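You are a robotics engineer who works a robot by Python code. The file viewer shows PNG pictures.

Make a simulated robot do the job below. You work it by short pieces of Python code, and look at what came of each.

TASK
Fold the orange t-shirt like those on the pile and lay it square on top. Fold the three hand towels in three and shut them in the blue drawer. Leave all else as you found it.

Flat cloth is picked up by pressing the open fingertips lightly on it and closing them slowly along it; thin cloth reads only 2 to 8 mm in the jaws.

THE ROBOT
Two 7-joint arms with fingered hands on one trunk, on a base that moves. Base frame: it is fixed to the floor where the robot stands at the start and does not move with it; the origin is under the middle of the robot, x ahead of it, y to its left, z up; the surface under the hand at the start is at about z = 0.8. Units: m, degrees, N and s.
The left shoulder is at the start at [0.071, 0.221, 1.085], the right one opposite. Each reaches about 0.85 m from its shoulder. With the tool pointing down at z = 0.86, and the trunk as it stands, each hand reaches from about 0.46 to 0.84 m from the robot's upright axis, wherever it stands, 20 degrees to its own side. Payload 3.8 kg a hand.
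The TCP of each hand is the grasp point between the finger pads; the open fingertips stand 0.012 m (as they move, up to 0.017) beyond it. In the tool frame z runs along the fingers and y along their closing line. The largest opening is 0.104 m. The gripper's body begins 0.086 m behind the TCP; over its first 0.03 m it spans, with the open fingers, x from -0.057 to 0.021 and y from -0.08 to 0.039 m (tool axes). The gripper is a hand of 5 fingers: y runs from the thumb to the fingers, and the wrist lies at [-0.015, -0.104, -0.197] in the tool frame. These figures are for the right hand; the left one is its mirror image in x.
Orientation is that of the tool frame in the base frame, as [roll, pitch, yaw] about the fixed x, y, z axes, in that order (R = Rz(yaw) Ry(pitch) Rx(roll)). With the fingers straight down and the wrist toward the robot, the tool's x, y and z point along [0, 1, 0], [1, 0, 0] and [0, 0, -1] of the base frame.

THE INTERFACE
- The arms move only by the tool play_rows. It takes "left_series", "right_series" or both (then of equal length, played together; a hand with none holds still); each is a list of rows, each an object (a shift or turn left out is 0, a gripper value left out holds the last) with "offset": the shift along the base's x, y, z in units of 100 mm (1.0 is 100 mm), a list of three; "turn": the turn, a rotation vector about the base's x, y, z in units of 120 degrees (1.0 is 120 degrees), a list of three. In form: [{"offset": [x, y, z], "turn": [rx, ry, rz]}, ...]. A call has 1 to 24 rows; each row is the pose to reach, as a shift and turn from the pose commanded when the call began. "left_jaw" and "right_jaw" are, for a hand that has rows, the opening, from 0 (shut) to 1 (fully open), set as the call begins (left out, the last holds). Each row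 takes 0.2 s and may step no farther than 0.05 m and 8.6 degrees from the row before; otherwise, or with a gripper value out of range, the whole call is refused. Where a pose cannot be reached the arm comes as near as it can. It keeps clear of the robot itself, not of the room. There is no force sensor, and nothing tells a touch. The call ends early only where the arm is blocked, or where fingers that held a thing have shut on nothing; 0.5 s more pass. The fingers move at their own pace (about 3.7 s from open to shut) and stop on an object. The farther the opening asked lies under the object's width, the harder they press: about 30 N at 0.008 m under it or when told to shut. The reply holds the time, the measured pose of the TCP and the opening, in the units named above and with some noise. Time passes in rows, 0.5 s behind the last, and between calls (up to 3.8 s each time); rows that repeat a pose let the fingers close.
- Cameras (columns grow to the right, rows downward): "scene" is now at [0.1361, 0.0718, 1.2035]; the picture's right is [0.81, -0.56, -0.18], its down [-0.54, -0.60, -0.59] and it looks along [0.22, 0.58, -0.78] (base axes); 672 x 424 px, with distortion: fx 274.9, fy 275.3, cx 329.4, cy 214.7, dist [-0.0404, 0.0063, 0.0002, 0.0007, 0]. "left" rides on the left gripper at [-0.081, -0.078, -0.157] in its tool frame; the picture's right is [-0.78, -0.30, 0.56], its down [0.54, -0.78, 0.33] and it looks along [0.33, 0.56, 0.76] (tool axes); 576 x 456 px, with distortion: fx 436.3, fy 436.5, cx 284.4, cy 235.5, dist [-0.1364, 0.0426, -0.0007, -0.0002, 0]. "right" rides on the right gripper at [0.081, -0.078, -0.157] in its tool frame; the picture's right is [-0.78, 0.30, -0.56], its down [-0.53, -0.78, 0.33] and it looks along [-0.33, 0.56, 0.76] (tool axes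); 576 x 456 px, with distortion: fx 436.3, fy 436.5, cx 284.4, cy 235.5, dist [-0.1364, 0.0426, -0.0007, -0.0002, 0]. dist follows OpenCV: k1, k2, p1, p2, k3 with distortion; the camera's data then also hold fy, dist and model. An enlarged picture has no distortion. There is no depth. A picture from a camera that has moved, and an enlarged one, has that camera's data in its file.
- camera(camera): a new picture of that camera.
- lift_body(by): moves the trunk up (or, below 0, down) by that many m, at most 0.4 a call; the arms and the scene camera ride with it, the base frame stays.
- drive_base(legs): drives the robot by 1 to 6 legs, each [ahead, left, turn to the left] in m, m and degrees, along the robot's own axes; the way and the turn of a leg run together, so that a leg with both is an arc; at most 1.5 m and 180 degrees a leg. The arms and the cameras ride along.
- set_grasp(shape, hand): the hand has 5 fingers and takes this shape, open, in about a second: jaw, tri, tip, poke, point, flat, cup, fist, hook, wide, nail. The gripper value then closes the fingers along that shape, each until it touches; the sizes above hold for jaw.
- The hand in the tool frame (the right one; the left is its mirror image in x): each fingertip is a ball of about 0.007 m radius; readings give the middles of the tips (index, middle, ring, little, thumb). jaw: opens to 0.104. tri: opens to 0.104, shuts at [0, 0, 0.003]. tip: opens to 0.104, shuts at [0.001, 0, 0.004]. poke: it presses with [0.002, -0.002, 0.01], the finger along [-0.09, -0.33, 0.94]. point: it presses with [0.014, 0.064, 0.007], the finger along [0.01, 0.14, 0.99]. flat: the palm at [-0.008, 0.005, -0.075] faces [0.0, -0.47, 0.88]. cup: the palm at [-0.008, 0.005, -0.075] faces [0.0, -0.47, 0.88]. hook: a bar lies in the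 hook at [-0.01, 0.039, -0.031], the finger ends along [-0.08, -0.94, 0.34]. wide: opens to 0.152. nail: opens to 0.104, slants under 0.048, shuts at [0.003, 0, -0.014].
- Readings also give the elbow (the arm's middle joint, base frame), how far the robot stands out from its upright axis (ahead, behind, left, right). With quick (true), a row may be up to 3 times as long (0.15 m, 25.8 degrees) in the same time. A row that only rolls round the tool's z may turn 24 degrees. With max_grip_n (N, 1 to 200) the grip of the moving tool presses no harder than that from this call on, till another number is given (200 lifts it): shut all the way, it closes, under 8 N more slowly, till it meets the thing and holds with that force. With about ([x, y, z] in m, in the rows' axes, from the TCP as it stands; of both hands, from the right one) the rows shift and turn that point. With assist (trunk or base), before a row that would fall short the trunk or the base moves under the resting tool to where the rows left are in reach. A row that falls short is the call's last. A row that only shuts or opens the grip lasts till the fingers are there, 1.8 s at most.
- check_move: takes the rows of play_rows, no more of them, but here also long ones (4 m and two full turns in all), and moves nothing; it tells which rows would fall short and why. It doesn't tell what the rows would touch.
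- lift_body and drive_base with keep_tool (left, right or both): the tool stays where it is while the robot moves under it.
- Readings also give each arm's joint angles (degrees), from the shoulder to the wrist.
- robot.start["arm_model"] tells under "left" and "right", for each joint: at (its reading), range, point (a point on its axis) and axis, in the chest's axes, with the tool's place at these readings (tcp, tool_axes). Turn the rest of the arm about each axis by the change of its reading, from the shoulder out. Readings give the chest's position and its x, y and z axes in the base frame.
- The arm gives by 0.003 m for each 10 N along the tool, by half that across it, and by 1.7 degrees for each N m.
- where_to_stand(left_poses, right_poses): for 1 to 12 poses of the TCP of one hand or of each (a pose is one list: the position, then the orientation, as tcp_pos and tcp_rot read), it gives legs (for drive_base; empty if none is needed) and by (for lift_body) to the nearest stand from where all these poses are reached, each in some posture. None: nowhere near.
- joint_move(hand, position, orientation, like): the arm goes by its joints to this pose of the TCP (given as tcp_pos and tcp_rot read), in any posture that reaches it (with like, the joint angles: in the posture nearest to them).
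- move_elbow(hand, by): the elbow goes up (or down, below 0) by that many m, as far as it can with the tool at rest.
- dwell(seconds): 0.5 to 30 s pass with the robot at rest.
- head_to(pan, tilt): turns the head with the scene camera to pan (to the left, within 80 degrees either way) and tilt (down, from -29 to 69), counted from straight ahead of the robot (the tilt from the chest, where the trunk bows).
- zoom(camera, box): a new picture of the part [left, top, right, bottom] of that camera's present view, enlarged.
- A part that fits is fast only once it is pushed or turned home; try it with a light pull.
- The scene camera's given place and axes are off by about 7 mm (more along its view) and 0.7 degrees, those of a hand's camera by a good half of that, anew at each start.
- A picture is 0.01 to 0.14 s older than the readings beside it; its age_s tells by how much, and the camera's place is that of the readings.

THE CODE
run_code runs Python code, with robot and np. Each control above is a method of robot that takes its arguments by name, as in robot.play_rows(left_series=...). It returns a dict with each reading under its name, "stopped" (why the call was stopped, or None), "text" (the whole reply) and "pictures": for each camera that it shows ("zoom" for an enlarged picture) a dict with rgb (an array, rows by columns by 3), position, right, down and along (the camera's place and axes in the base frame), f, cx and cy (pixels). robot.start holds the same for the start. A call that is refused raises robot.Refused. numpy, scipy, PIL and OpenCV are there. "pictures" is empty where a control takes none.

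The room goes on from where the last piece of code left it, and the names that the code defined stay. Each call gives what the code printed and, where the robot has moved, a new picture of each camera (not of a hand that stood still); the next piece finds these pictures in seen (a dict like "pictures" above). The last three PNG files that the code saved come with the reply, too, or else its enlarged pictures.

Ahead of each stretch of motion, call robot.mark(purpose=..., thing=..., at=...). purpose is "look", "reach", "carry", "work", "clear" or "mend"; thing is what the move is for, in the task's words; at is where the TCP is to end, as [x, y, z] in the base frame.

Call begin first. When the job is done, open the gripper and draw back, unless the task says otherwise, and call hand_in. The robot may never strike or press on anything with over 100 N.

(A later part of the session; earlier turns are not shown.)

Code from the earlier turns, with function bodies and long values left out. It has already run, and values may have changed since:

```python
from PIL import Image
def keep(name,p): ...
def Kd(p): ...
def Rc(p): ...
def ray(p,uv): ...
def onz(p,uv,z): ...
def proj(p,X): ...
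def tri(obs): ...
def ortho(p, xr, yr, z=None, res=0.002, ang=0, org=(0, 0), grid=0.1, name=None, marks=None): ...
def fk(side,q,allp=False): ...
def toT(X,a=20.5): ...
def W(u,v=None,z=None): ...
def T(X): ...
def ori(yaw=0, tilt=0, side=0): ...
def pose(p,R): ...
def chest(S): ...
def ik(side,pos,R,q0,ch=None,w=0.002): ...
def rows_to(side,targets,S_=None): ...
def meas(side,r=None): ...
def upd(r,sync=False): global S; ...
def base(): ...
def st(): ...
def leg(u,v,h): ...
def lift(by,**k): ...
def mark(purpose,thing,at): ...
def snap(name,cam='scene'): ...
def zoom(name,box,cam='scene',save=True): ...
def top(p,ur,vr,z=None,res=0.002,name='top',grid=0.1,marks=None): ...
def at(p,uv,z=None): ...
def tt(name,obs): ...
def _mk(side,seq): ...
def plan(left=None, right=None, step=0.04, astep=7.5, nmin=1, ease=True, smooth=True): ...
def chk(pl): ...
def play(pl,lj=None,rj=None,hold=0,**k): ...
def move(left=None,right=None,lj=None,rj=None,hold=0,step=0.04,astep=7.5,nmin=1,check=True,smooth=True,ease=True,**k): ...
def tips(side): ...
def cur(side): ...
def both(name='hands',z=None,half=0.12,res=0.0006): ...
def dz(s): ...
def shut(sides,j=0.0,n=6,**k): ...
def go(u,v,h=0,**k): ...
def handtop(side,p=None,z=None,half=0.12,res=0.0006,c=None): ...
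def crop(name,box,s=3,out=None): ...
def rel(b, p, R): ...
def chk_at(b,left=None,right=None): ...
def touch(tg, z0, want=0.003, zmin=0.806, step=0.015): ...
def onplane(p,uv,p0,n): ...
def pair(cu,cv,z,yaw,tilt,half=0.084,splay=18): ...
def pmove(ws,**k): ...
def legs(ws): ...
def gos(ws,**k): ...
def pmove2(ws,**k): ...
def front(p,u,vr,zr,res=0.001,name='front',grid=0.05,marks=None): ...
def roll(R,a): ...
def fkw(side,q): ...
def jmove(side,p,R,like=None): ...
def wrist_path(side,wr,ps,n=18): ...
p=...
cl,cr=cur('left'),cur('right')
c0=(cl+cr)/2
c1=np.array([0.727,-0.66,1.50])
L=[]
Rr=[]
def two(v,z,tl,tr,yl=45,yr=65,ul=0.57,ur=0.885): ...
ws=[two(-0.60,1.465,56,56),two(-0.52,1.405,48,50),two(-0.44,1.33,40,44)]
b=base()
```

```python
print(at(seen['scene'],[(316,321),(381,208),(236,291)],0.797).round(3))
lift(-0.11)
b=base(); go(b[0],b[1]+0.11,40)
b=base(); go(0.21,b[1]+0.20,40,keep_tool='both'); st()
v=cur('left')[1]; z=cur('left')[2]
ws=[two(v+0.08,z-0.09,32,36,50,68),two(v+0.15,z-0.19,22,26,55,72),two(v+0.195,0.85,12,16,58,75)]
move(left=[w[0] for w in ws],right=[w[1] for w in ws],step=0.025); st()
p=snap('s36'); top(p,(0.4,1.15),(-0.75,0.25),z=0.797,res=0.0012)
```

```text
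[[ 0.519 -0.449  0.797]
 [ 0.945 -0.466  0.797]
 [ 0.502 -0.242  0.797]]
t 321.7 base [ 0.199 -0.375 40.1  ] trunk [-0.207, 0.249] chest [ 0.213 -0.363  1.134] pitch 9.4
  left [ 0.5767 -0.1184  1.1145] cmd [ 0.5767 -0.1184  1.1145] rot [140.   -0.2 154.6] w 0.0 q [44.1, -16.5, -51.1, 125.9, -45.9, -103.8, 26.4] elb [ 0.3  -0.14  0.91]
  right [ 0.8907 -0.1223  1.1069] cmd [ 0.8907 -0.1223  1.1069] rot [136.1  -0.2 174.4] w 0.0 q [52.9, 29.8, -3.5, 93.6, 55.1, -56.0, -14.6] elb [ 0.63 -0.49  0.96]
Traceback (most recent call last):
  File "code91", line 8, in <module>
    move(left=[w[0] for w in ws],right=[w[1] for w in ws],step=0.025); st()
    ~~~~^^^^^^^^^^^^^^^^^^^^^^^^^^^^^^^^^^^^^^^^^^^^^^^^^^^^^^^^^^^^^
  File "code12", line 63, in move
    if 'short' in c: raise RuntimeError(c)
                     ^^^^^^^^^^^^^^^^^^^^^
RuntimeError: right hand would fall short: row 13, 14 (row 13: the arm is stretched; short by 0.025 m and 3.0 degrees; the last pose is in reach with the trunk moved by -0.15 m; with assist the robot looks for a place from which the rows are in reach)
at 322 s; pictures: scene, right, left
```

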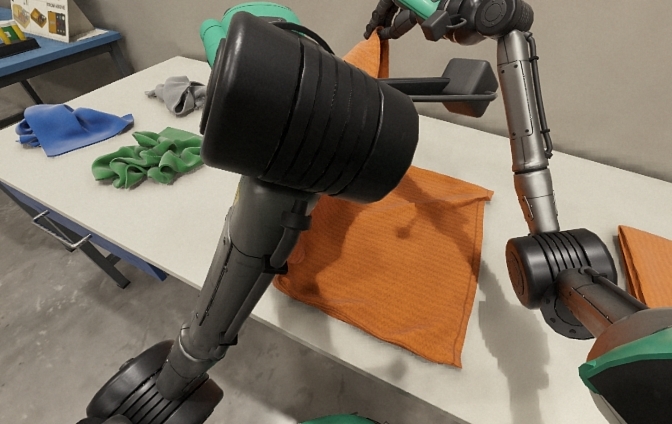

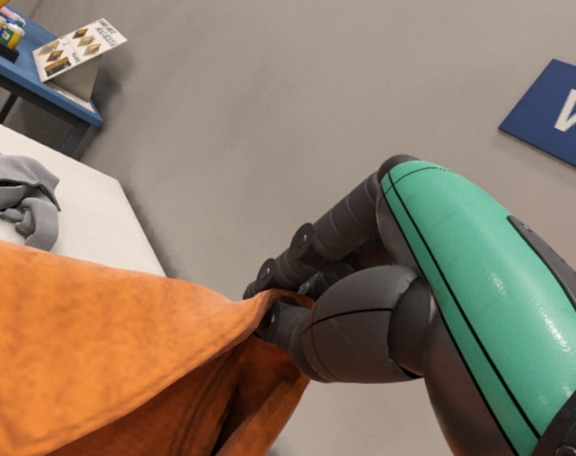

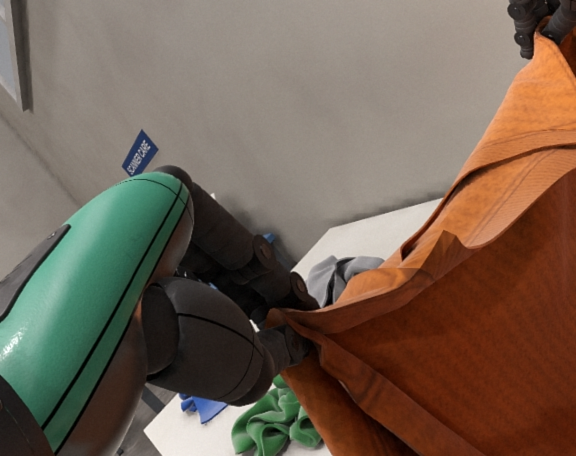

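```python
print(at(seen['scene'],[(460,367),(493,191),(276,280)],0.797).round(3))
ws=[two(-0.05,1.04,34,38,48,66),two(0.02,0.975,28,32,50,68)]
move(left=[w[0] for w in ws],right=[w[1] for w in ws],step=0.025)
go(0.20,-0.225,40,keep_tool='both'); st()
ws=[two(0.10,0.905,22,26,54,70),two(0.172,0.85,16,20,56,72)]
move(left=[w[0] for w in ws],right=[w[1] for w in ws],step=0.025); st()
p=snap('s36'); top(p,(0.4,1.15),(-0.65,0.35),z=0.797,res=0.0012)
```

```text
[[ 0.514 -0.449  0.797]
 [ 0.959 -0.47   0.797]
 [ 0.514 -0.121  0.797]]
t 329.2 base [ 0.201 -0.228 39.9  ] trunk [-0.208, 0.249] chest [ 0.214 -0.214  1.134] pitch 9.3
  left [0.5699 0.0194 0.9781] cmd [0.5699 0.0194 0.9781] rot [152.1  -0.2 160.5] w 0.0 q [42.7, -2.3, -61.7, 122.4, -36.0, -112.8, 50.6] elb [0.26 0.06 0.89]
  right [0.8851 0.0203 0.9719] cmd [0.8851 0.0203 0.9719] rot [147.8   0.  178.1] w 0.0 q [43.8, 31.6, -6.7, 89.6, 59.5, -55.2, -22.5] elb [ 0.61 -0.37  0.94]
t 331.5 base [ 0.201 -0.228 39.9  ] trunk [-0.208, 0.249] chest [ 0.214 -0.215  1.134] pitch 9.3
  left [0.57   0.1724 0.8538] cmd [0.57  0.172 0.853] rot [164.1   0.1 166.4] w 0.0 q [33.4, 12.9, -42.1, 113.0, -18.7, -92.8, 54.0] elb [0.18 0.1  0.87]
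  right [0.8848 0.1724 0.8465] cmd [0.885 0.172 0.847] rot [ 159.9    0.  -177.7] w 0.0 q [67.9, 9.2, -21.5, 38.4, 55.0, -44.5, -39.0] elb [ 0.61 -0.22  1.  ]
at 332 s; pictures: scene, right, left, top.png
```

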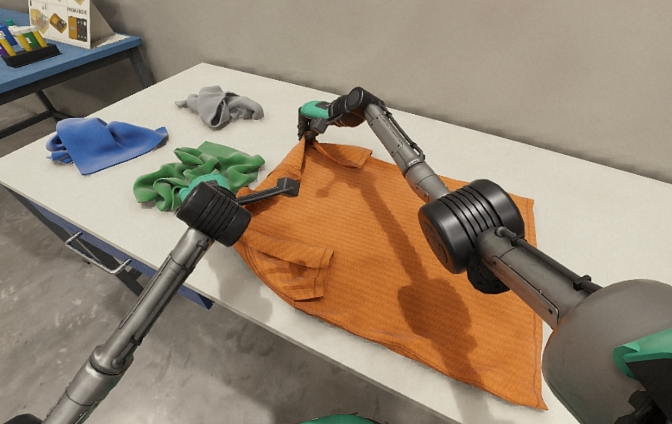

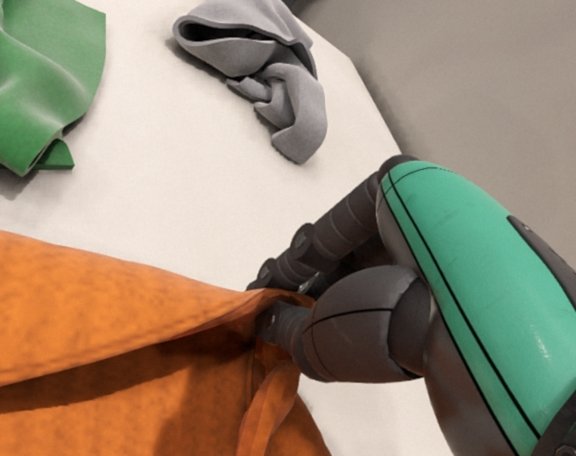

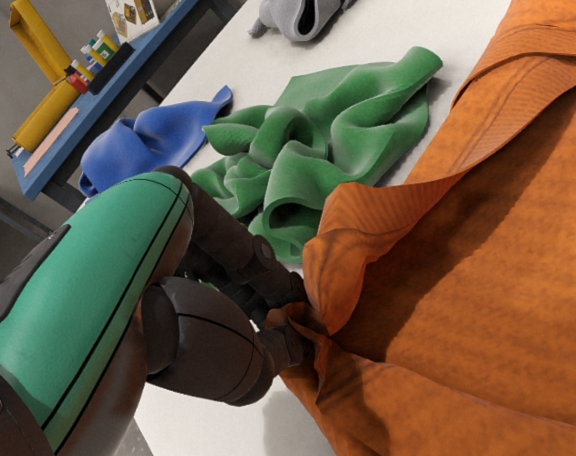

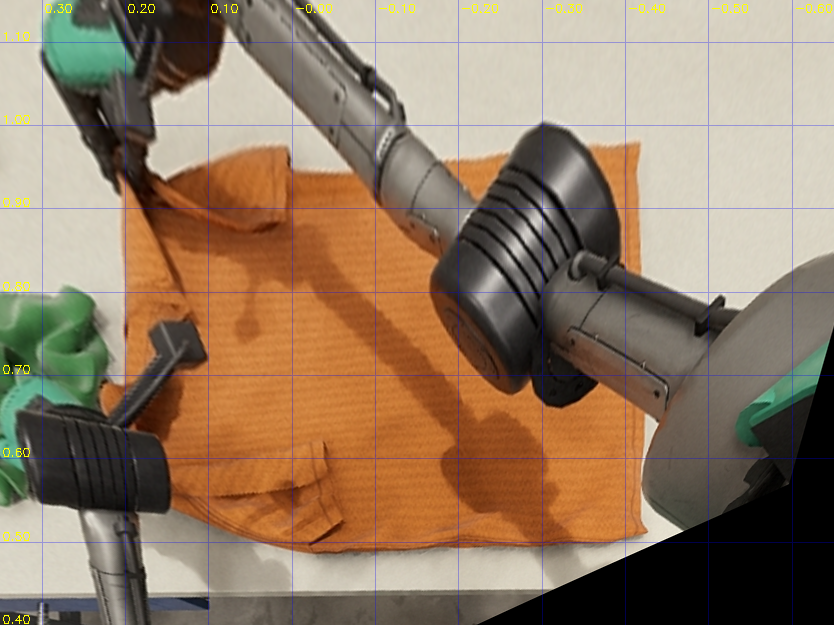

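```python
ws=[two(0.18,0.832,0,0,56,72)]
move(left=[w[0] for w in ws],right=[((0.885,0.165,0.829),ori(72,4))],step=0.015)
mark('clear','orange t-shirt',(0.80,0.1,0.95))
shut(('left','right'),j=0.3,n=3)
move(left=[((0.57,0.195,0.87),ori(50,0)),((0.52,0.25,0.95),ori(35,0))],right=[((0.885,0.175,0.87),ori(70,6)),((0.80,-0.12,0.97),ori(48,0))],step=0.035)
go(0.12,-0.15,0); upd(robot.head_to(pan=0,tilt=48)); st()
p=snap('s37'); top(p,(0.4,1.15),(-0.6,0.4),z=0.797,res=0.001)
```

```text
Traceback (most recent call last):
  File "code93", line 3, in <module>
    move(left=[w[0] for w in ws],right=[((0.885,0.165,0.829),ori(72,4))],step=0.015)
    ~~~~^^^^^^^^^^^^^^^^^^^^^^^^^^^^^^^^^^^^^^^^^^^^^^^^^^^^^^^^^^^^^^^^^^^^^^^^^^^^
  File "code12", line 63, in move
    if 'short' in c: raise RuntimeError(c)
                     ^^^^^^^^^^^^^^^^^^^^^
RuntimeError: right hand would fall short: row 3 (row 3: the arm is stretched; short by 0.006 m and 5.0 degrees; the last pose is in reach with the trunk moved by -0.15 m; with assist the robot looks for a place from which the rows are in reach)
at 333 s; pictures: scene
```

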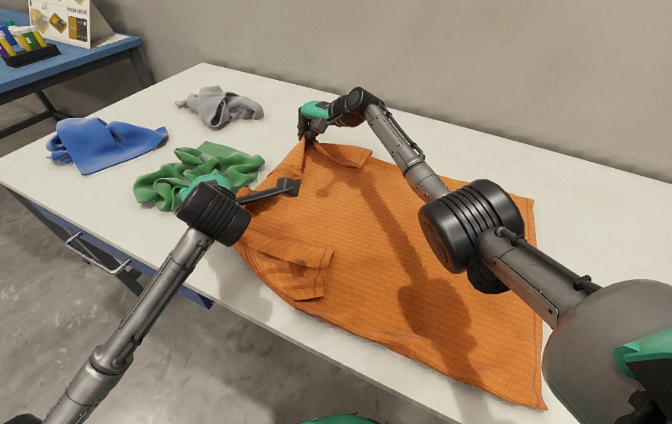

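```python
move(left=[((0.57,0.18,0.833),ori(56,4))],right=[((0.885,0.17,0.831),ori(72,18))],step=0.015)
mark('clear','orange t-shirt',(0.80,-0.2,0.97))
shut(('left','right'),j=0.3,n=3)
move(left=[((0.57,0.19,0.875),ori(58,2)),((0.66,0.14,0.91),ori(66,0))],right=[((0.885,0.172,0.88),ori(70,16)),((0.80,-0.25,0.97),ori(50,0))],step=0.04); st()
p=snap('s37'); top(p,(0.4,1.15),(-0.6,0.4),z=0.797,res=0.001)
Image.fromarray(handtop('left',z=0.807,c=np.array([0.74,0.15]),half=0.17,res=0.0005)).save('ht.png')
```

```text
t 339.5 base [ 0.201 -0.228 39.9  ] trunk [-0.208, 0.249] chest [ 0.214 -0.215  1.134] pitch 9.3
  left [0.6599 0.1401 0.9103] cmd [0.66 0.14 0.91] rot [179.8  -0.2 176.1] w 0.0306 q [70.7, 4.1, -57.6, 82.1, 15.9, -106.4, 75.1] elb [0.31 0.15 1.  ]
  right [ 0.8001 -0.2497  0.9708] cmd [ 0.8  -0.25  0.97] rot [179.9   0.1 160.3] w 0.032 q [12.8, 50.2, 28.4, 120.6, 62.1, -96.1, 0.1] elb [ 0.56 -0.51  0.95]
at 339 s; pictures: scene, right, left, top.png, ht.png
```

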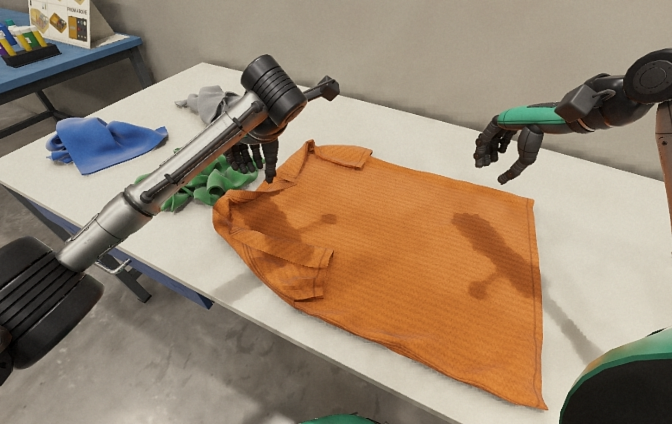

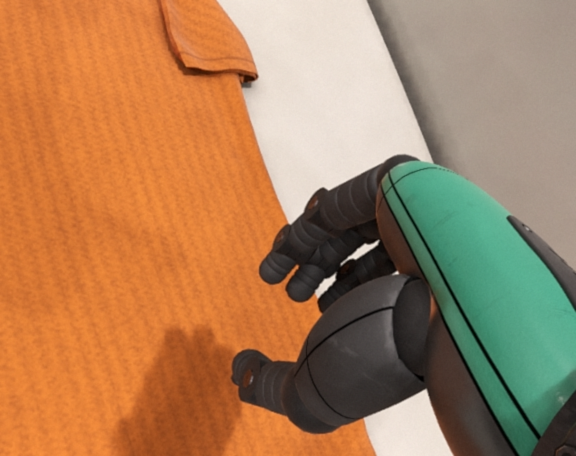

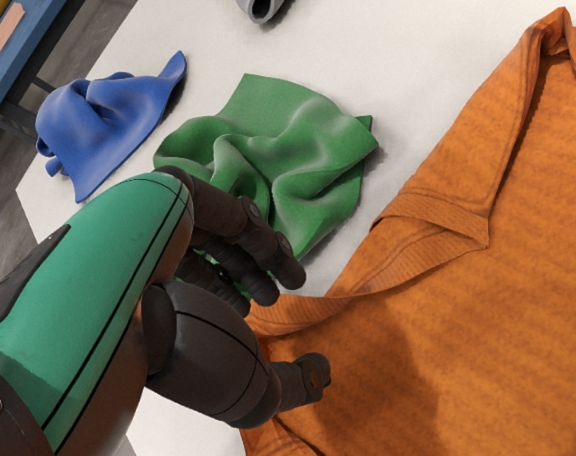

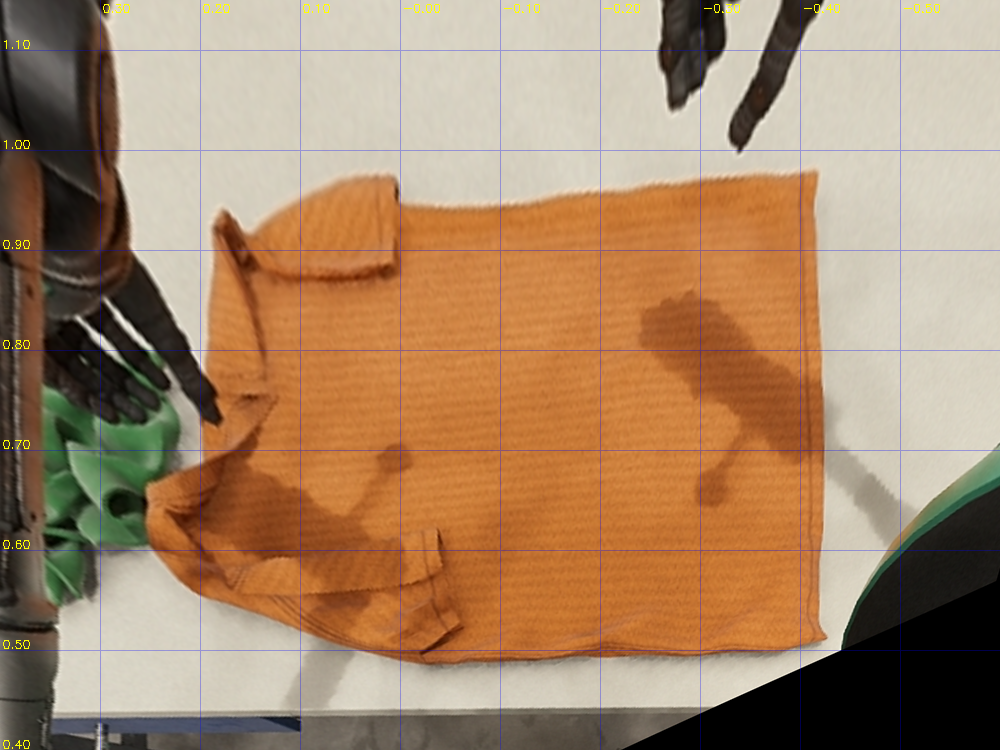

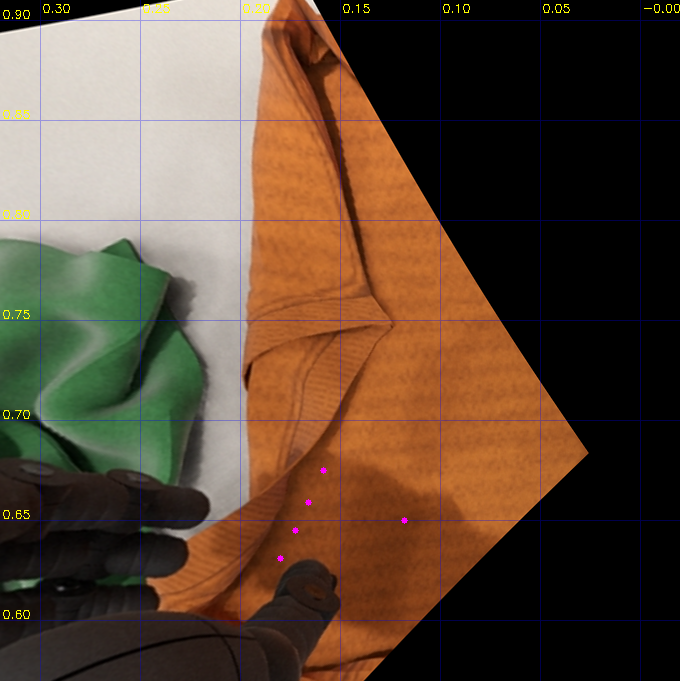

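```python
mark('mend','turned-back collar of the orange t-shirt',(0.768,0.158,0.816))
move(left=[((0.75,0.155,0.87),ori(70)),((0.768,0.158,0.835),ori(72))],lj=0.2,step=0.03)
touch({'left':(0.768,0.158)},0.816,want=0.002,zmin=0.81)
shut(('left',),n=5)
move(left=[((0.771,0.172,0.845),None)],step=0.012); st()
zoom('z1',[205,130,385,250])
```

```text
Traceback (most recent call last):
  File "code95", line 3, in <module>
    move(left=[((0.75,0.155,0.87),ori(70)),((0.768,0.158,0.835),ori(72))],lj=0.2,step=0.03)
    ~~~~^^^^^^^^^^^^^^^^^^^^^^^^^^^^^^^^^^^^^^^^^^^^^^^^^^^^^^^^^^^^^^^^^^^^^^^^^^^^^^^^^^^
  File "code12", line 63, in move
    if 'short' in c: raise RuntimeError(c)
                     ^^^^^^^^^^^^^^^^^^^^^
RuntimeError: left hand would fall short: row 5 (row 5: joint 2 at its end (1 is at the shoulder); short by 0.017 m and 1.0 degrees; the last pose is in reach with the trunk moved by -0.15 m; with assist the robot looks for a place from which the rows are in reach)
at 339 s; pictures: scene
```

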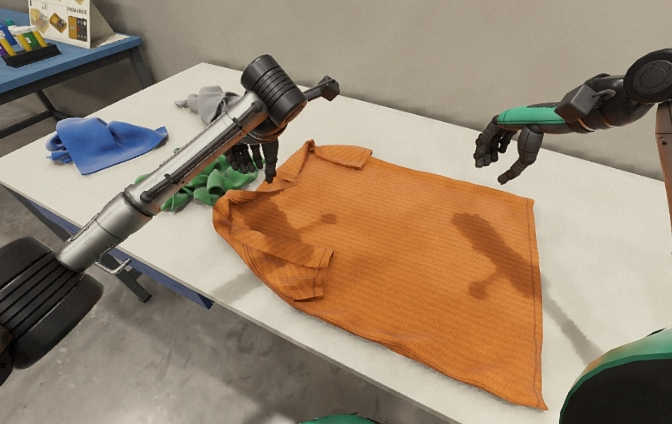

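```python
move(left=[((0.75,0.15,0.87),ori(50)),((0.769,0.155,0.835),ori(40))],lj=0.2,step=0.03)
touch({'left':(0.769,0.155)},0.816,want=0.002,zmin=0.81)
shut(('left',),n=5)
move(left=[((0.771,0.17,0.845),None)],step=0.012); st()
zoom('z1',[205,130,385,250])
```

```text
{'left': (0.816, 0.0028)}
t 345.7 base [ 0.201 -0.228 39.9  ] trunk [-0.208, 0.249] chest [ 0.214 -0.215  1.134] pitch 9.3
  left [0.7715 0.1702 0.8454] cmd [0.771 0.17  0.845] rot [179.8   0.2 150.6] w 0.0 q [86.6, -4.8, -81.7, 41.8, 45.1, -62.4, 54.7] elb [0.35 0.12 1.07]
  right [ 0.8001 -0.2503  0.9701] cmd [ 0.8  -0.25  0.97] rot [-180.     0.1  160.2] w 0.032 q [12.7, 50.1, 28.5, 120.6, 62.1, -96.2, 0.0] elb [ 0.56 -0.51  0.95]
at 346 s; pictures: scene, left, z1.png
```

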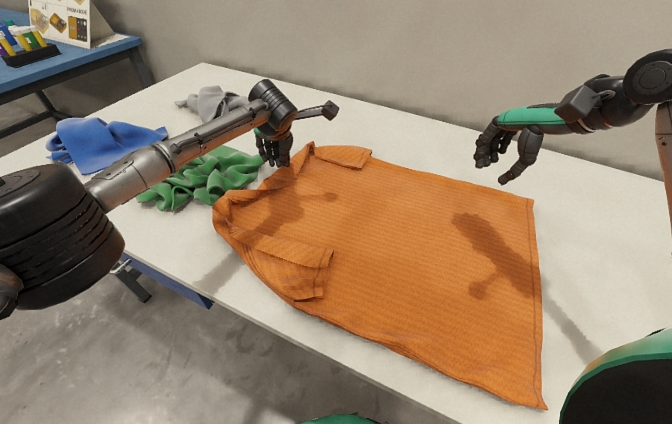

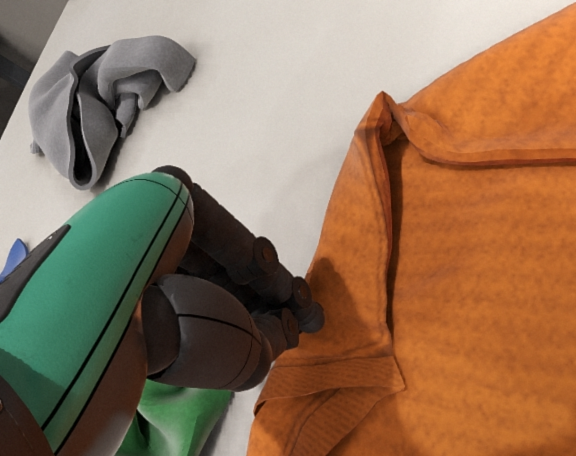

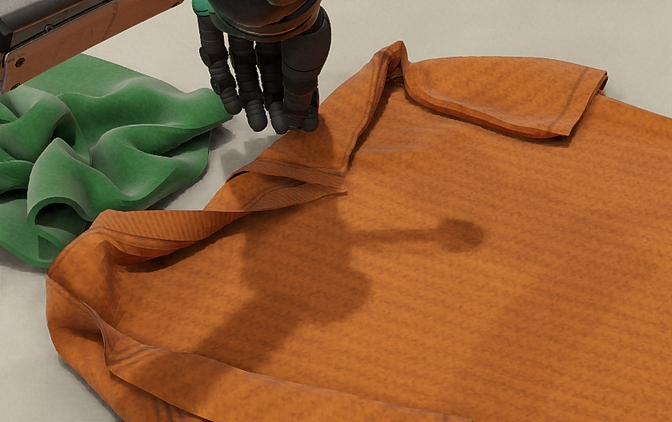

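```python
move(left=[((0.778,0.158,0.835),ori(48))],lj=0.33,step=0.012,hold=4)
Image.fromarray(handtop('left',z=0.808,c=np.array([0.79,0.16]),half=0.08,res=0.0004)).save('ht.png')
touch({'left':(0.778,0.158)},0.815,want=0.003,zmin=0.81)
shut(('left',),n=6)
move(left=[((0.779,0.172,0.845),None)],step=0.012); st()
zoom('z1',[205,130,385,250])
```

```text
{'left': (0.815, 0.0033)}
t 353.2 base [ 0.201 -0.228 39.9  ] trunk [-0.208, 0.249] chest [ 0.214 -0.215  1.134] pitch 9.3
  left [0.7791 0.172  0.8448] cmd [0.779 0.172 0.845] rot [-180.     0.3  158.2] w 0.0 q [87.2, -12.3, -80.3, 29.8, 42.8, -63.2, 58.3] elb [0.37 0.09 1.08]
  right [ 0.8001 -0.2503  0.9703] cmd [ 0.8  -0.25  0.97] rot [-180.     0.1  160.2] w 0.032 q [12.7, 50.1, 28.5, 120.6, 62.1, -96.2, 0.0] elb [ 0.56 -0.51  0.95]
at 354 s; pictures: scene, left, ht.png, z1.png
```

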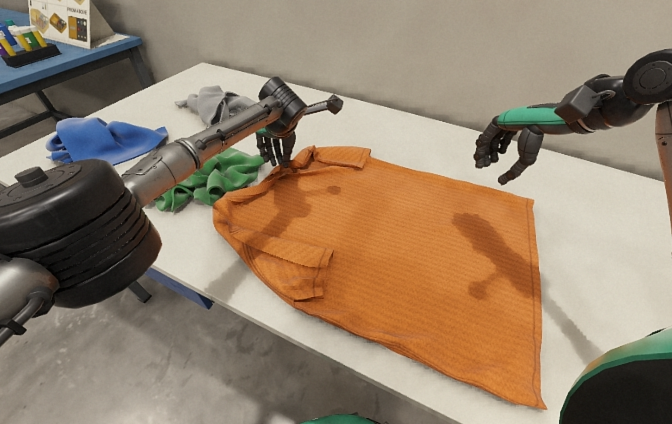

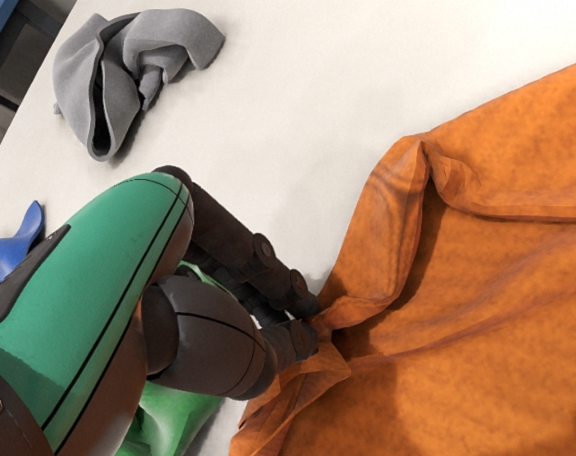

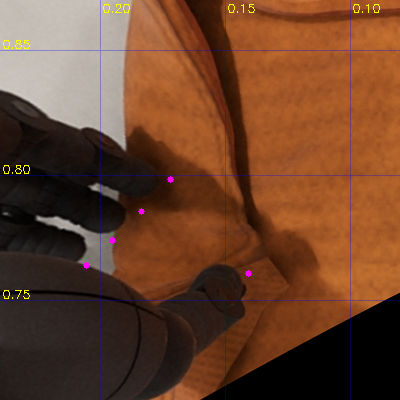

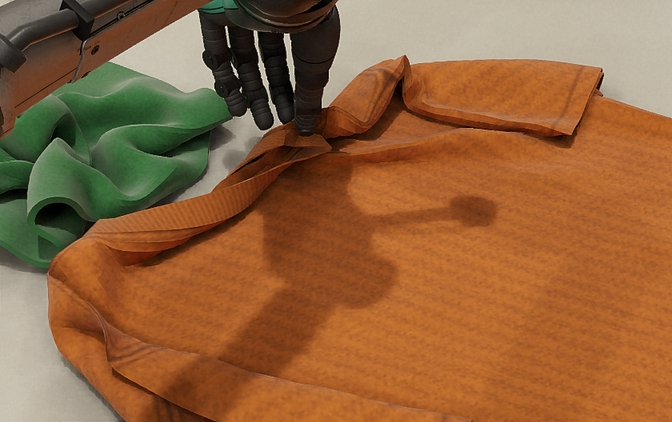

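```python
move(left=[((0.779,0.18,0.862),None)],step=0.012)
b=base(); go(b[0]+0.004,b[1]+0.055,40)
c=cur('left'); move(left=[((c[0],c[1]+0.004,0.835),None)],step=0.015)
shut(('left',),j=0.33,n=3)
move(left=[((c[0]-0.02,c[1]+0.015,0.875),ori(46,3)),((0.64,0.10,0.94),ori(35,0))],step=0.035); st()
p=snap('s38'); top(p,(0.4,1.15),(-0.6,0.4),z=0.797,res=0.001)
```

```text
t 363.8 base [ 0.205 -0.172 40.1  ] trunk [-0.208, 0.248] chest [ 0.218 -0.16   1.134] pitch 9.4
  left [0.6399 0.1    0.94  ] cmd [0.64 0.1  0.94] rot [179.8  -0.1 145.4] w 0.0335 q [92.8, 15.9, -82.1, 101.3, 48.4, -89.6, 77.4] elb [0.29 0.26 1.1 ]
  right [ 0.8045 -0.1951  0.9702] cmd [ 0.8043 -0.1946  0.9701] rot [180.    0.1 160.3] w 0.032 q [12.7, 50.2, 28.5, 120.6, 62.1, -96.2, 0.1] elb [ 0.57 -0.46  0.95]
at 364 s; pictures: scene, right, left, top.png
```

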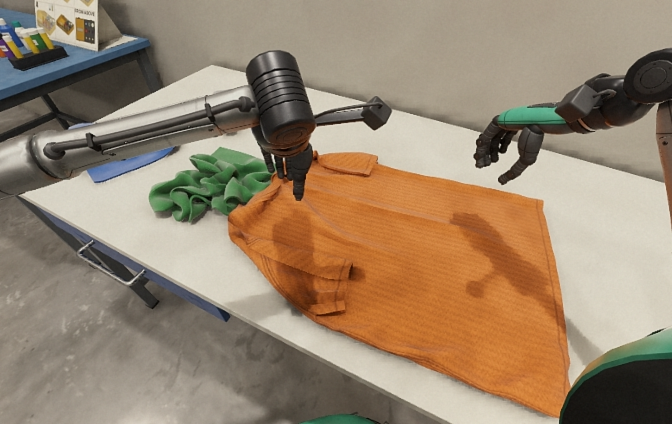

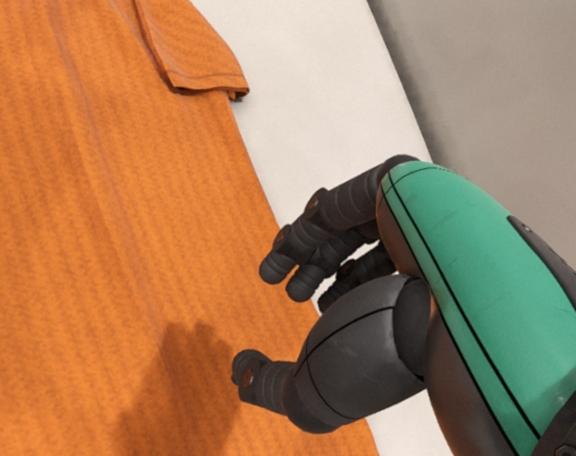

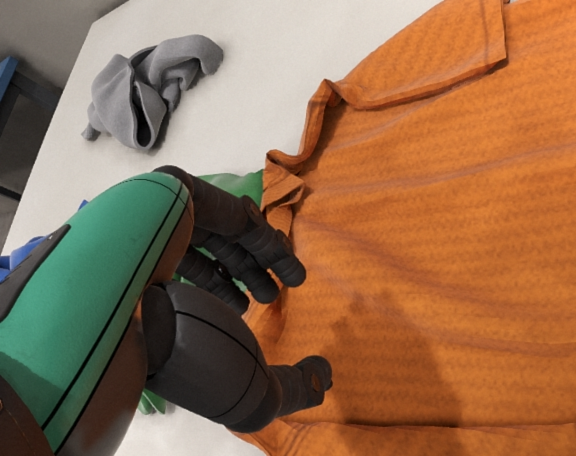

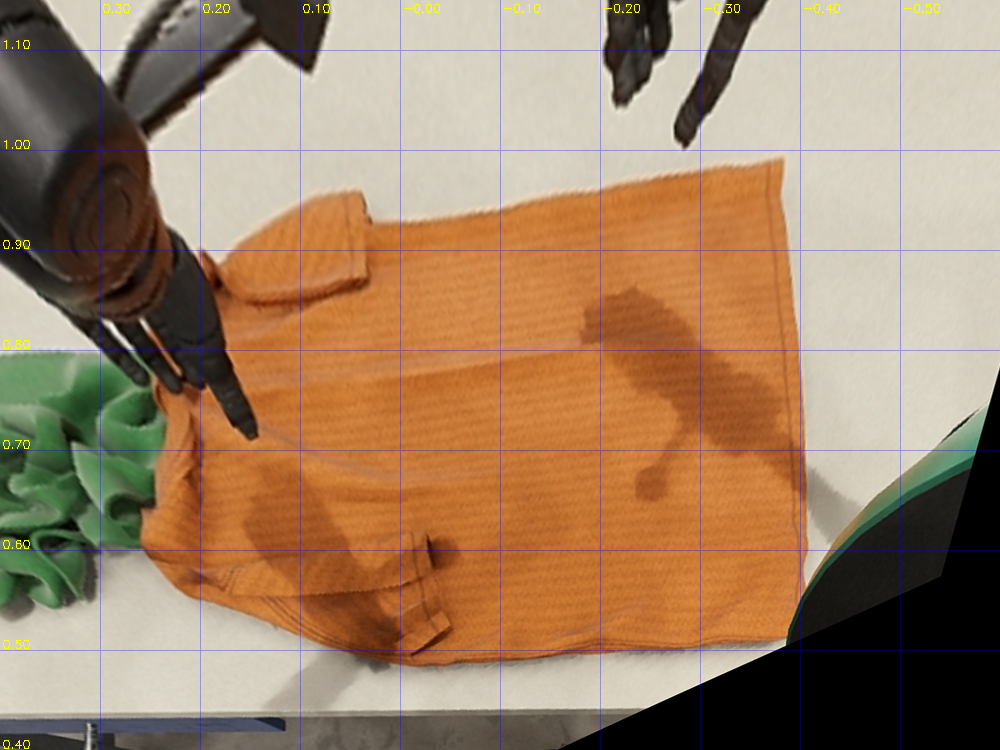

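```python
mark('reach','hem corners of the orange t-shirt',(0.955,-0.353,0.812))
go(0.21,-0.58,40)
move(left=[((0.56,-0.35,0.88),ori(38)),((0.547,-0.365,0.835),ori(40))],right=[((0.91,-0.40,0.89),ori(56)),((0.955,-0.353,0.835),ori(60))],lj=0.3,rj=0.3); st()
both(z=0.802,half=0.09,res=0.0005)
```

```text
t 369.6 base [ 0.211 -0.575 39.7  ] trunk [-0.208, 0.249] chest [ 0.224 -0.568  1.133] pitch 9.4
  left [ 0.5472 -0.3648  0.8354] cmd [ 0.547 -0.365  0.835] rot [179.9   0.1 150.2] w 0.0317 q [82.1, 19.4, -93.6, 120.4, 34.7, -97.0, 99.1] elb [ 0.28 -0.14  1.04]
  right [ 0.9548 -0.3525  0.835 ] cmd [ 0.955 -0.353  0.835] rot [-179.7    0.1  170.3] w 0.032 q [65.9, 24.7, -23.0, 48.3, 46.6, -65.7, -22.7] elb [ 0.65 -0.64  1.  ]
at 370 s; pictures: scene, right, left, hands.png
```

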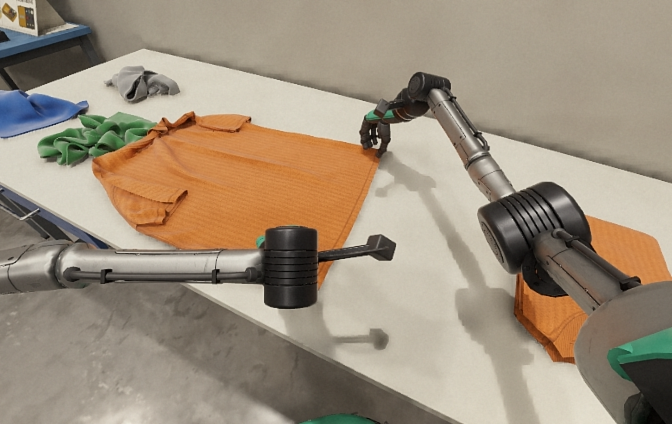

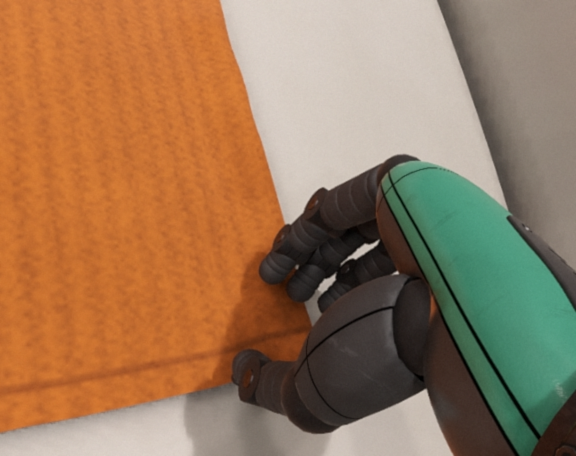

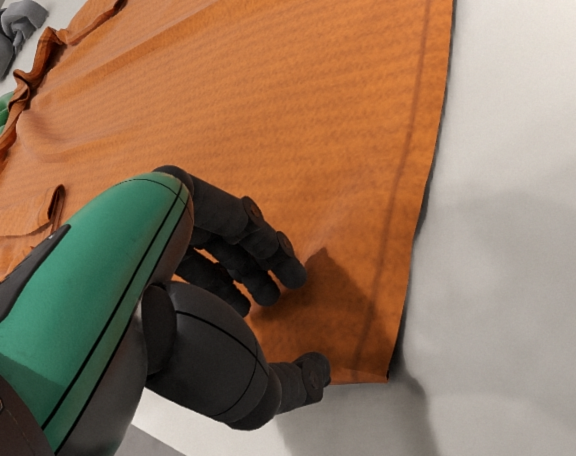

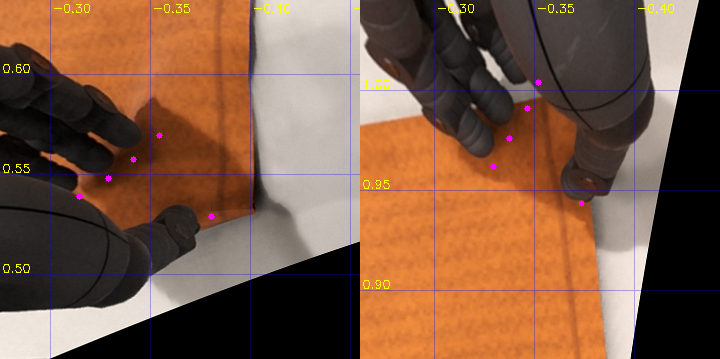

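```python
touch({'left':(0.552,-0.371),'right':(0.957,-0.353)},{'left':0.811,'right':0.812},want=0.003,zmin=0.808)
shut(('left','right'),n=6)
mark('mend','draw the orange t-shirt straight',(0.92,-0.59,0.83))
move(left=[((0.545,-0.378,0.828),None),((0.51,-0.39,0.83),None)],right=[((0.951,-0.365,0.828),None),((0.92,-0.395,0.83),None)],step=0.015)
b=base(); go(0.21,b[1]-0.20,40); st()
p=snap('s39'); top(p,(0.4,1.15),(-0.75,0.3),z=0.797,res=0.001)
```

```text
{'left': (0.811, 0.0044), 'right': (0.812, 0.0038)}
t 377.1 base [ 0.21  -0.785 40.1  ] trunk [-0.208, 0.249] chest [ 0.225 -0.773  1.134] pitch 9.2
  left [ 0.5104 -0.5935  0.8307] cmd [ 0.5104 -0.5935  0.8307] rot [179.8  -0.1 150.5] w 0.0 q [79.9, 18.8, -95.9, 126.8, 32.2, -102.3, 104.2] elb [ 0.27 -0.35  1.03]
  right [ 0.9199 -0.5963  0.8306] cmd [ 0.9199 -0.5963  0.8306] rot [180.    0.  170.6] w 0.0 q [52.0, 32.7, -19.2, 70.2, 48.2, -69.9, -16.0] elb [ 0.64 -0.91  0.96]
at 378 s; pictures: scene, right, left, top.png
```

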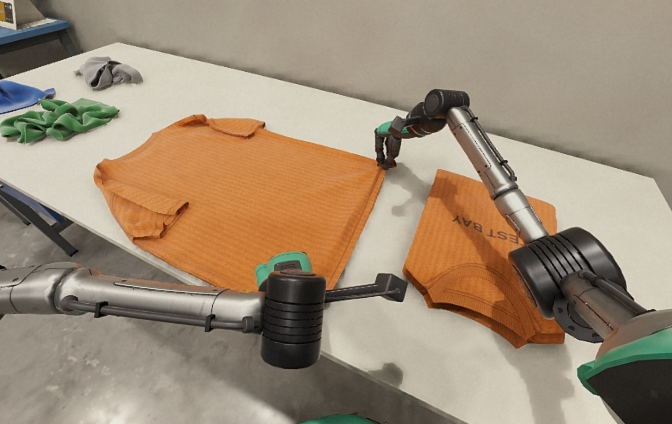

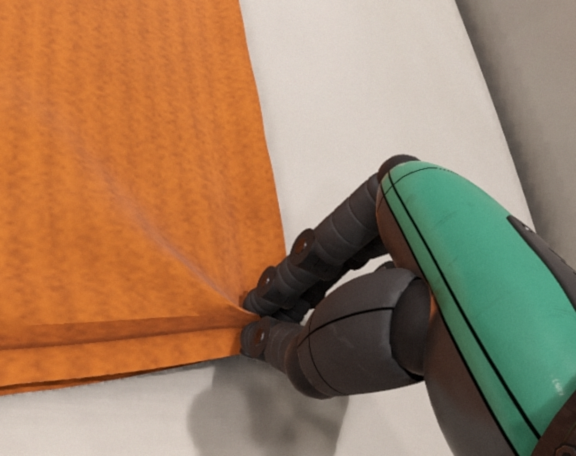

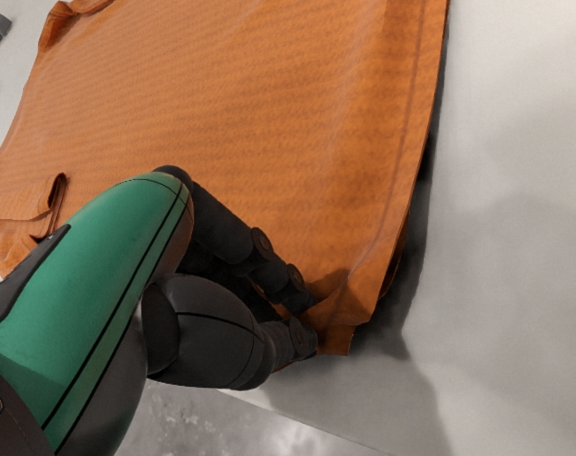

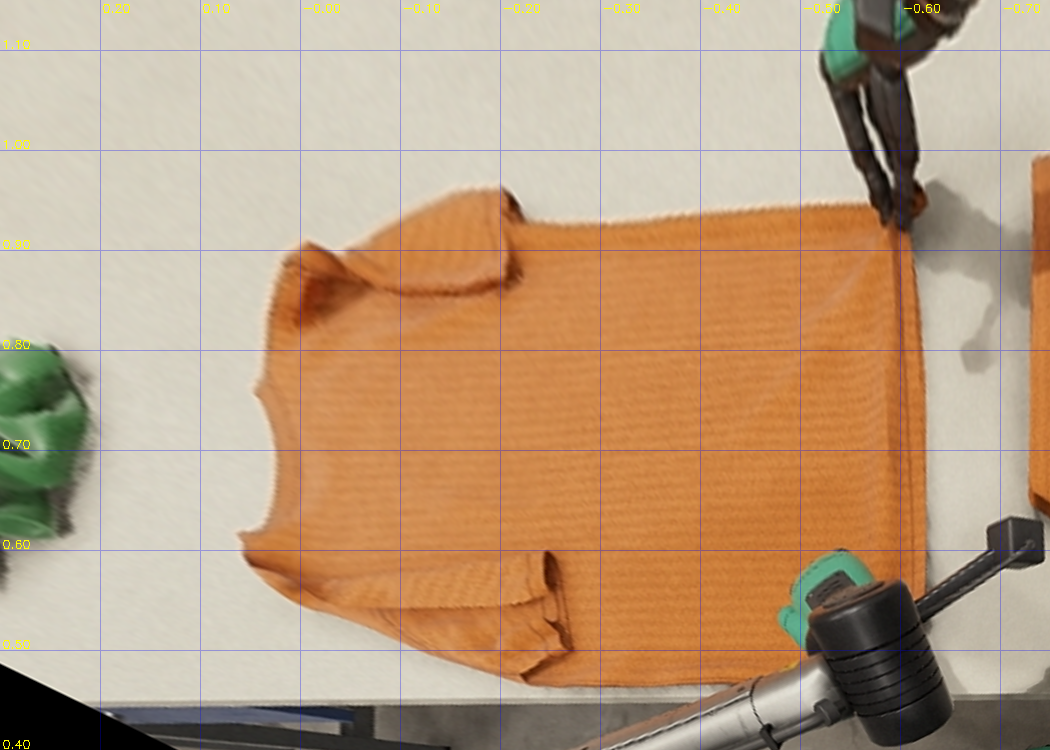

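```python
cl,cr=cur('left'),cur('right')
move(left=[((cl[0],cl[1],0.818),None)],right=[((cr[0],cr[1],0.818),None)],step=0.012)
mark('clear','orange t-shirt',(0.8,-0.62,0.9))
shut(('left','right'),j=0.3,n=3)
move(left=[((cl[0],cl[1]+0.01,0.86),None),((0.50,-0.42,0.91),ori(25))],right=[((cr[0],cr[1],0.86),None),((0.78,-0.66,0.92),ori(45))],step=0.04)
mark('reach','near sleeve and hem corner of the orange t-shirt',(0.575,-0.215,0.82))
gos([(0.13,-0.6,40),(0.04,-0.42,0)]); lift(0.07); upd(robot.head_to(pan=0,tilt=45)); st()
p=snap('s40'); top(p,(0.4,1.1),(-0.75,0.15),z=0.797,res=0.001)
zoom('z1',[130,190,300,300])
```

```text
t 389.9 base [ 0.041 -0.415  0.4  ] trunk [-0.278, 0.179] chest [ 0.037 -0.418  1.206] pitch 4.9
  left [ 0.497  -0.3246  0.9791] cmd [ 0.4972 -0.3249  0.9783] rot [-179.9    0.1   95.1] w 0.032 q [56.6, 46.4, -54.8, 125.9, 43.0, -85.1, 49.6] elb [ 0.26 -0.    1.08]
  right [ 0.5564 -0.6891  0.9894] cmd [ 0.5567 -0.6891  0.9889] rot [-179.8    0.   115.2] w 0.0317 q [31.0, 44.3, -12.3, 114.9, 41.8, -88.8, 21.8] elb [ 0.2  -0.84  1.02]
at 390 s; pictures: scene, right, left, top.png, z1.png
```

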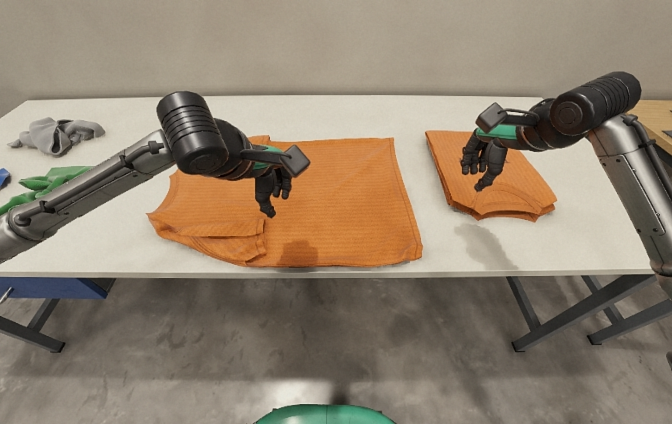

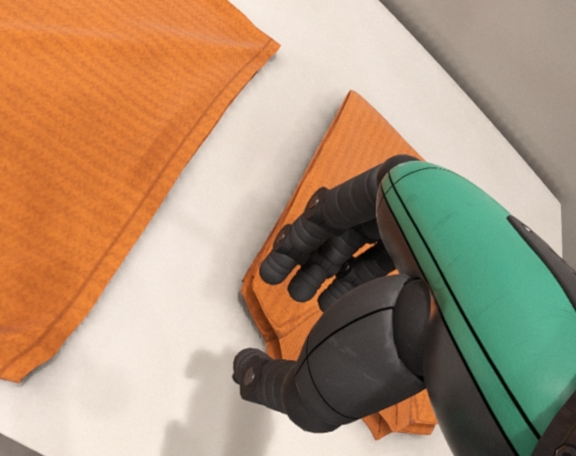

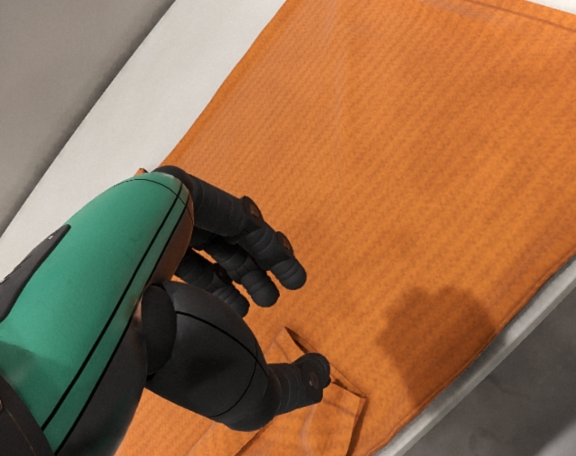

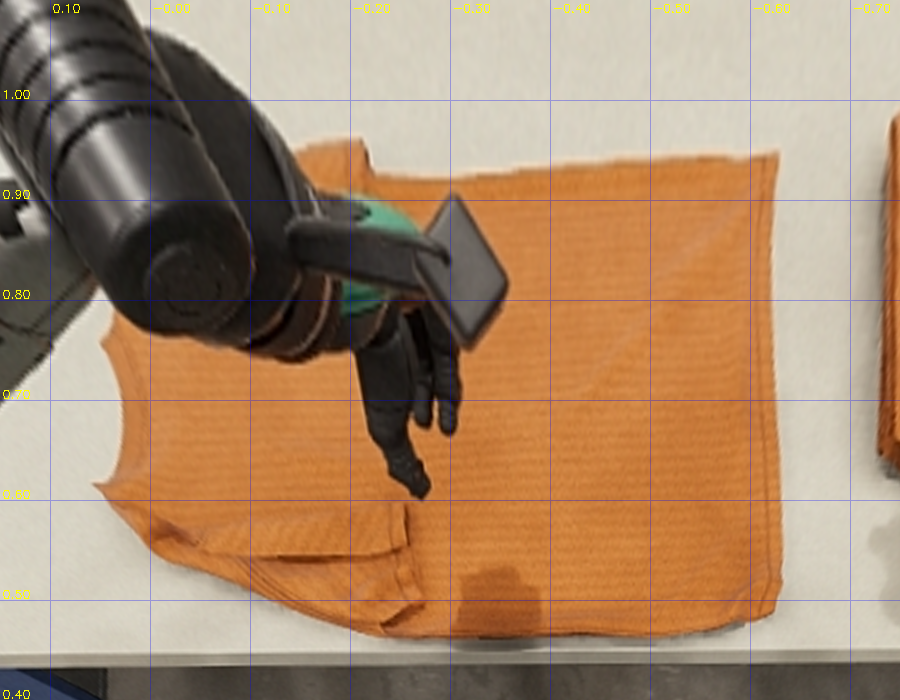

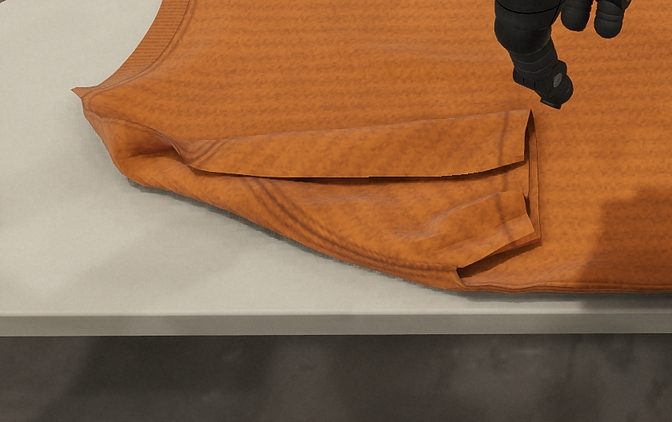

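```python
move(left=[((0.54,-0.24,0.90),ori(-50)),((0.562,-0.222,0.845),ori(-70))],right=[((0.52,-0.62,0.89),ori(2)),((0.512,-0.595,0.835),ori(0))],lj=0.29,rj=0.3); st()
a=handtop('left',z=0.81,half=0.09,res=0.0005);b=handtop('right',z=0.803,half=0.09,res=0.0005)
Image.fromarray(np.hstack([a[:359],b[:359]])).save('hands.png')
```

```text
t 392.5 base [ 0.041 -0.415  0.4  ] trunk [-0.278, 0.179] chest [ 0.037 -0.418  1.206] pitch 4.9
  left [ 0.5615 -0.2221  0.8459] cmd [ 0.562 -0.222  0.845] rot [-179.9    0.    40.5] w 0.0317 q [50.2, 49.2, -53.1, 85.6, 89.9, -61.8, -49.6] elb [0.24 0.01 1.07]
  right [ 0.5127 -0.5957  0.8355] cmd [ 0.512 -0.595  0.835] rot [179.9   0.  110.5] w 0.0317 q [14.7, 35.5, -27.1, 117.6, 15.0, -76.4, 37.8] elb [ 0.15 -0.8   0.96]
at 393 s; pictures: scene, right, left, hands.png
```

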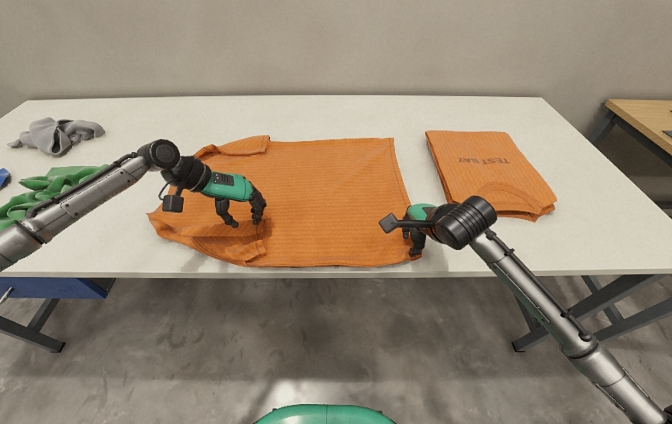

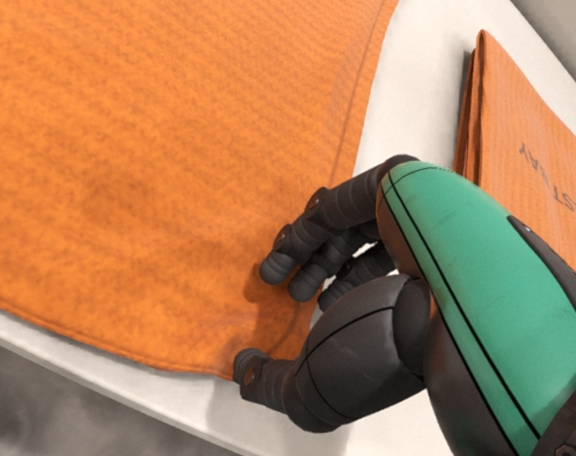

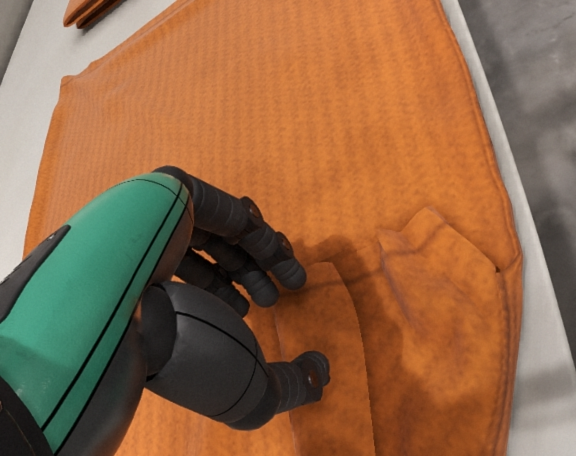

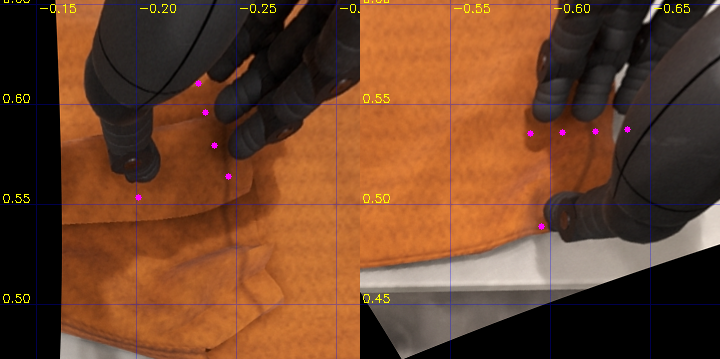

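```python
touch({'left':(0.564,-0.221),'right':(0.512,-0.595)},{'left':0.8175,'right':0.812},want=0.0028,zmin=0.808)
shut(('left','right'),n=6)
mark('work','fold the near side of the orange t-shirt',(0.77,-0.13,0.835))
move(left=[((0.555,-0.205,0.875),None)],right=[((0.512,-0.595,0.835),None)],step=0.015); st()
zoom('z1',[130,170,300,290])
```

```text
{'left': (0.8175, 0.0028), 'right': (0.812, 0.003)}
t 397.8 base [ 0.041 -0.415  0.4  ] trunk [-0.278, 0.179] chest [ 0.037 -0.418  1.206] pitch 4.9
  left [ 0.5544 -0.205   0.8761] cmd [ 0.555 -0.205  0.875] rot [-179.9   -0.1   40.5] w 0.0 q [51.6, 53.6, -52.2, 89.4, 92.7, -63.9, -48.7] elb [0.23 0.02 1.08]
  right [ 0.5129 -0.5956  0.8361] cmd [ 0.512 -0.595  0.835] rot [179.9   0.  110.6] w 0.0 q [14.6, 35.4, -26.9, 117.7, 15.0, -76.4, 37.7] elb [ 0.14 -0.8   0.97]
at 398 s; pictures: scene, right, left, z1.png
```

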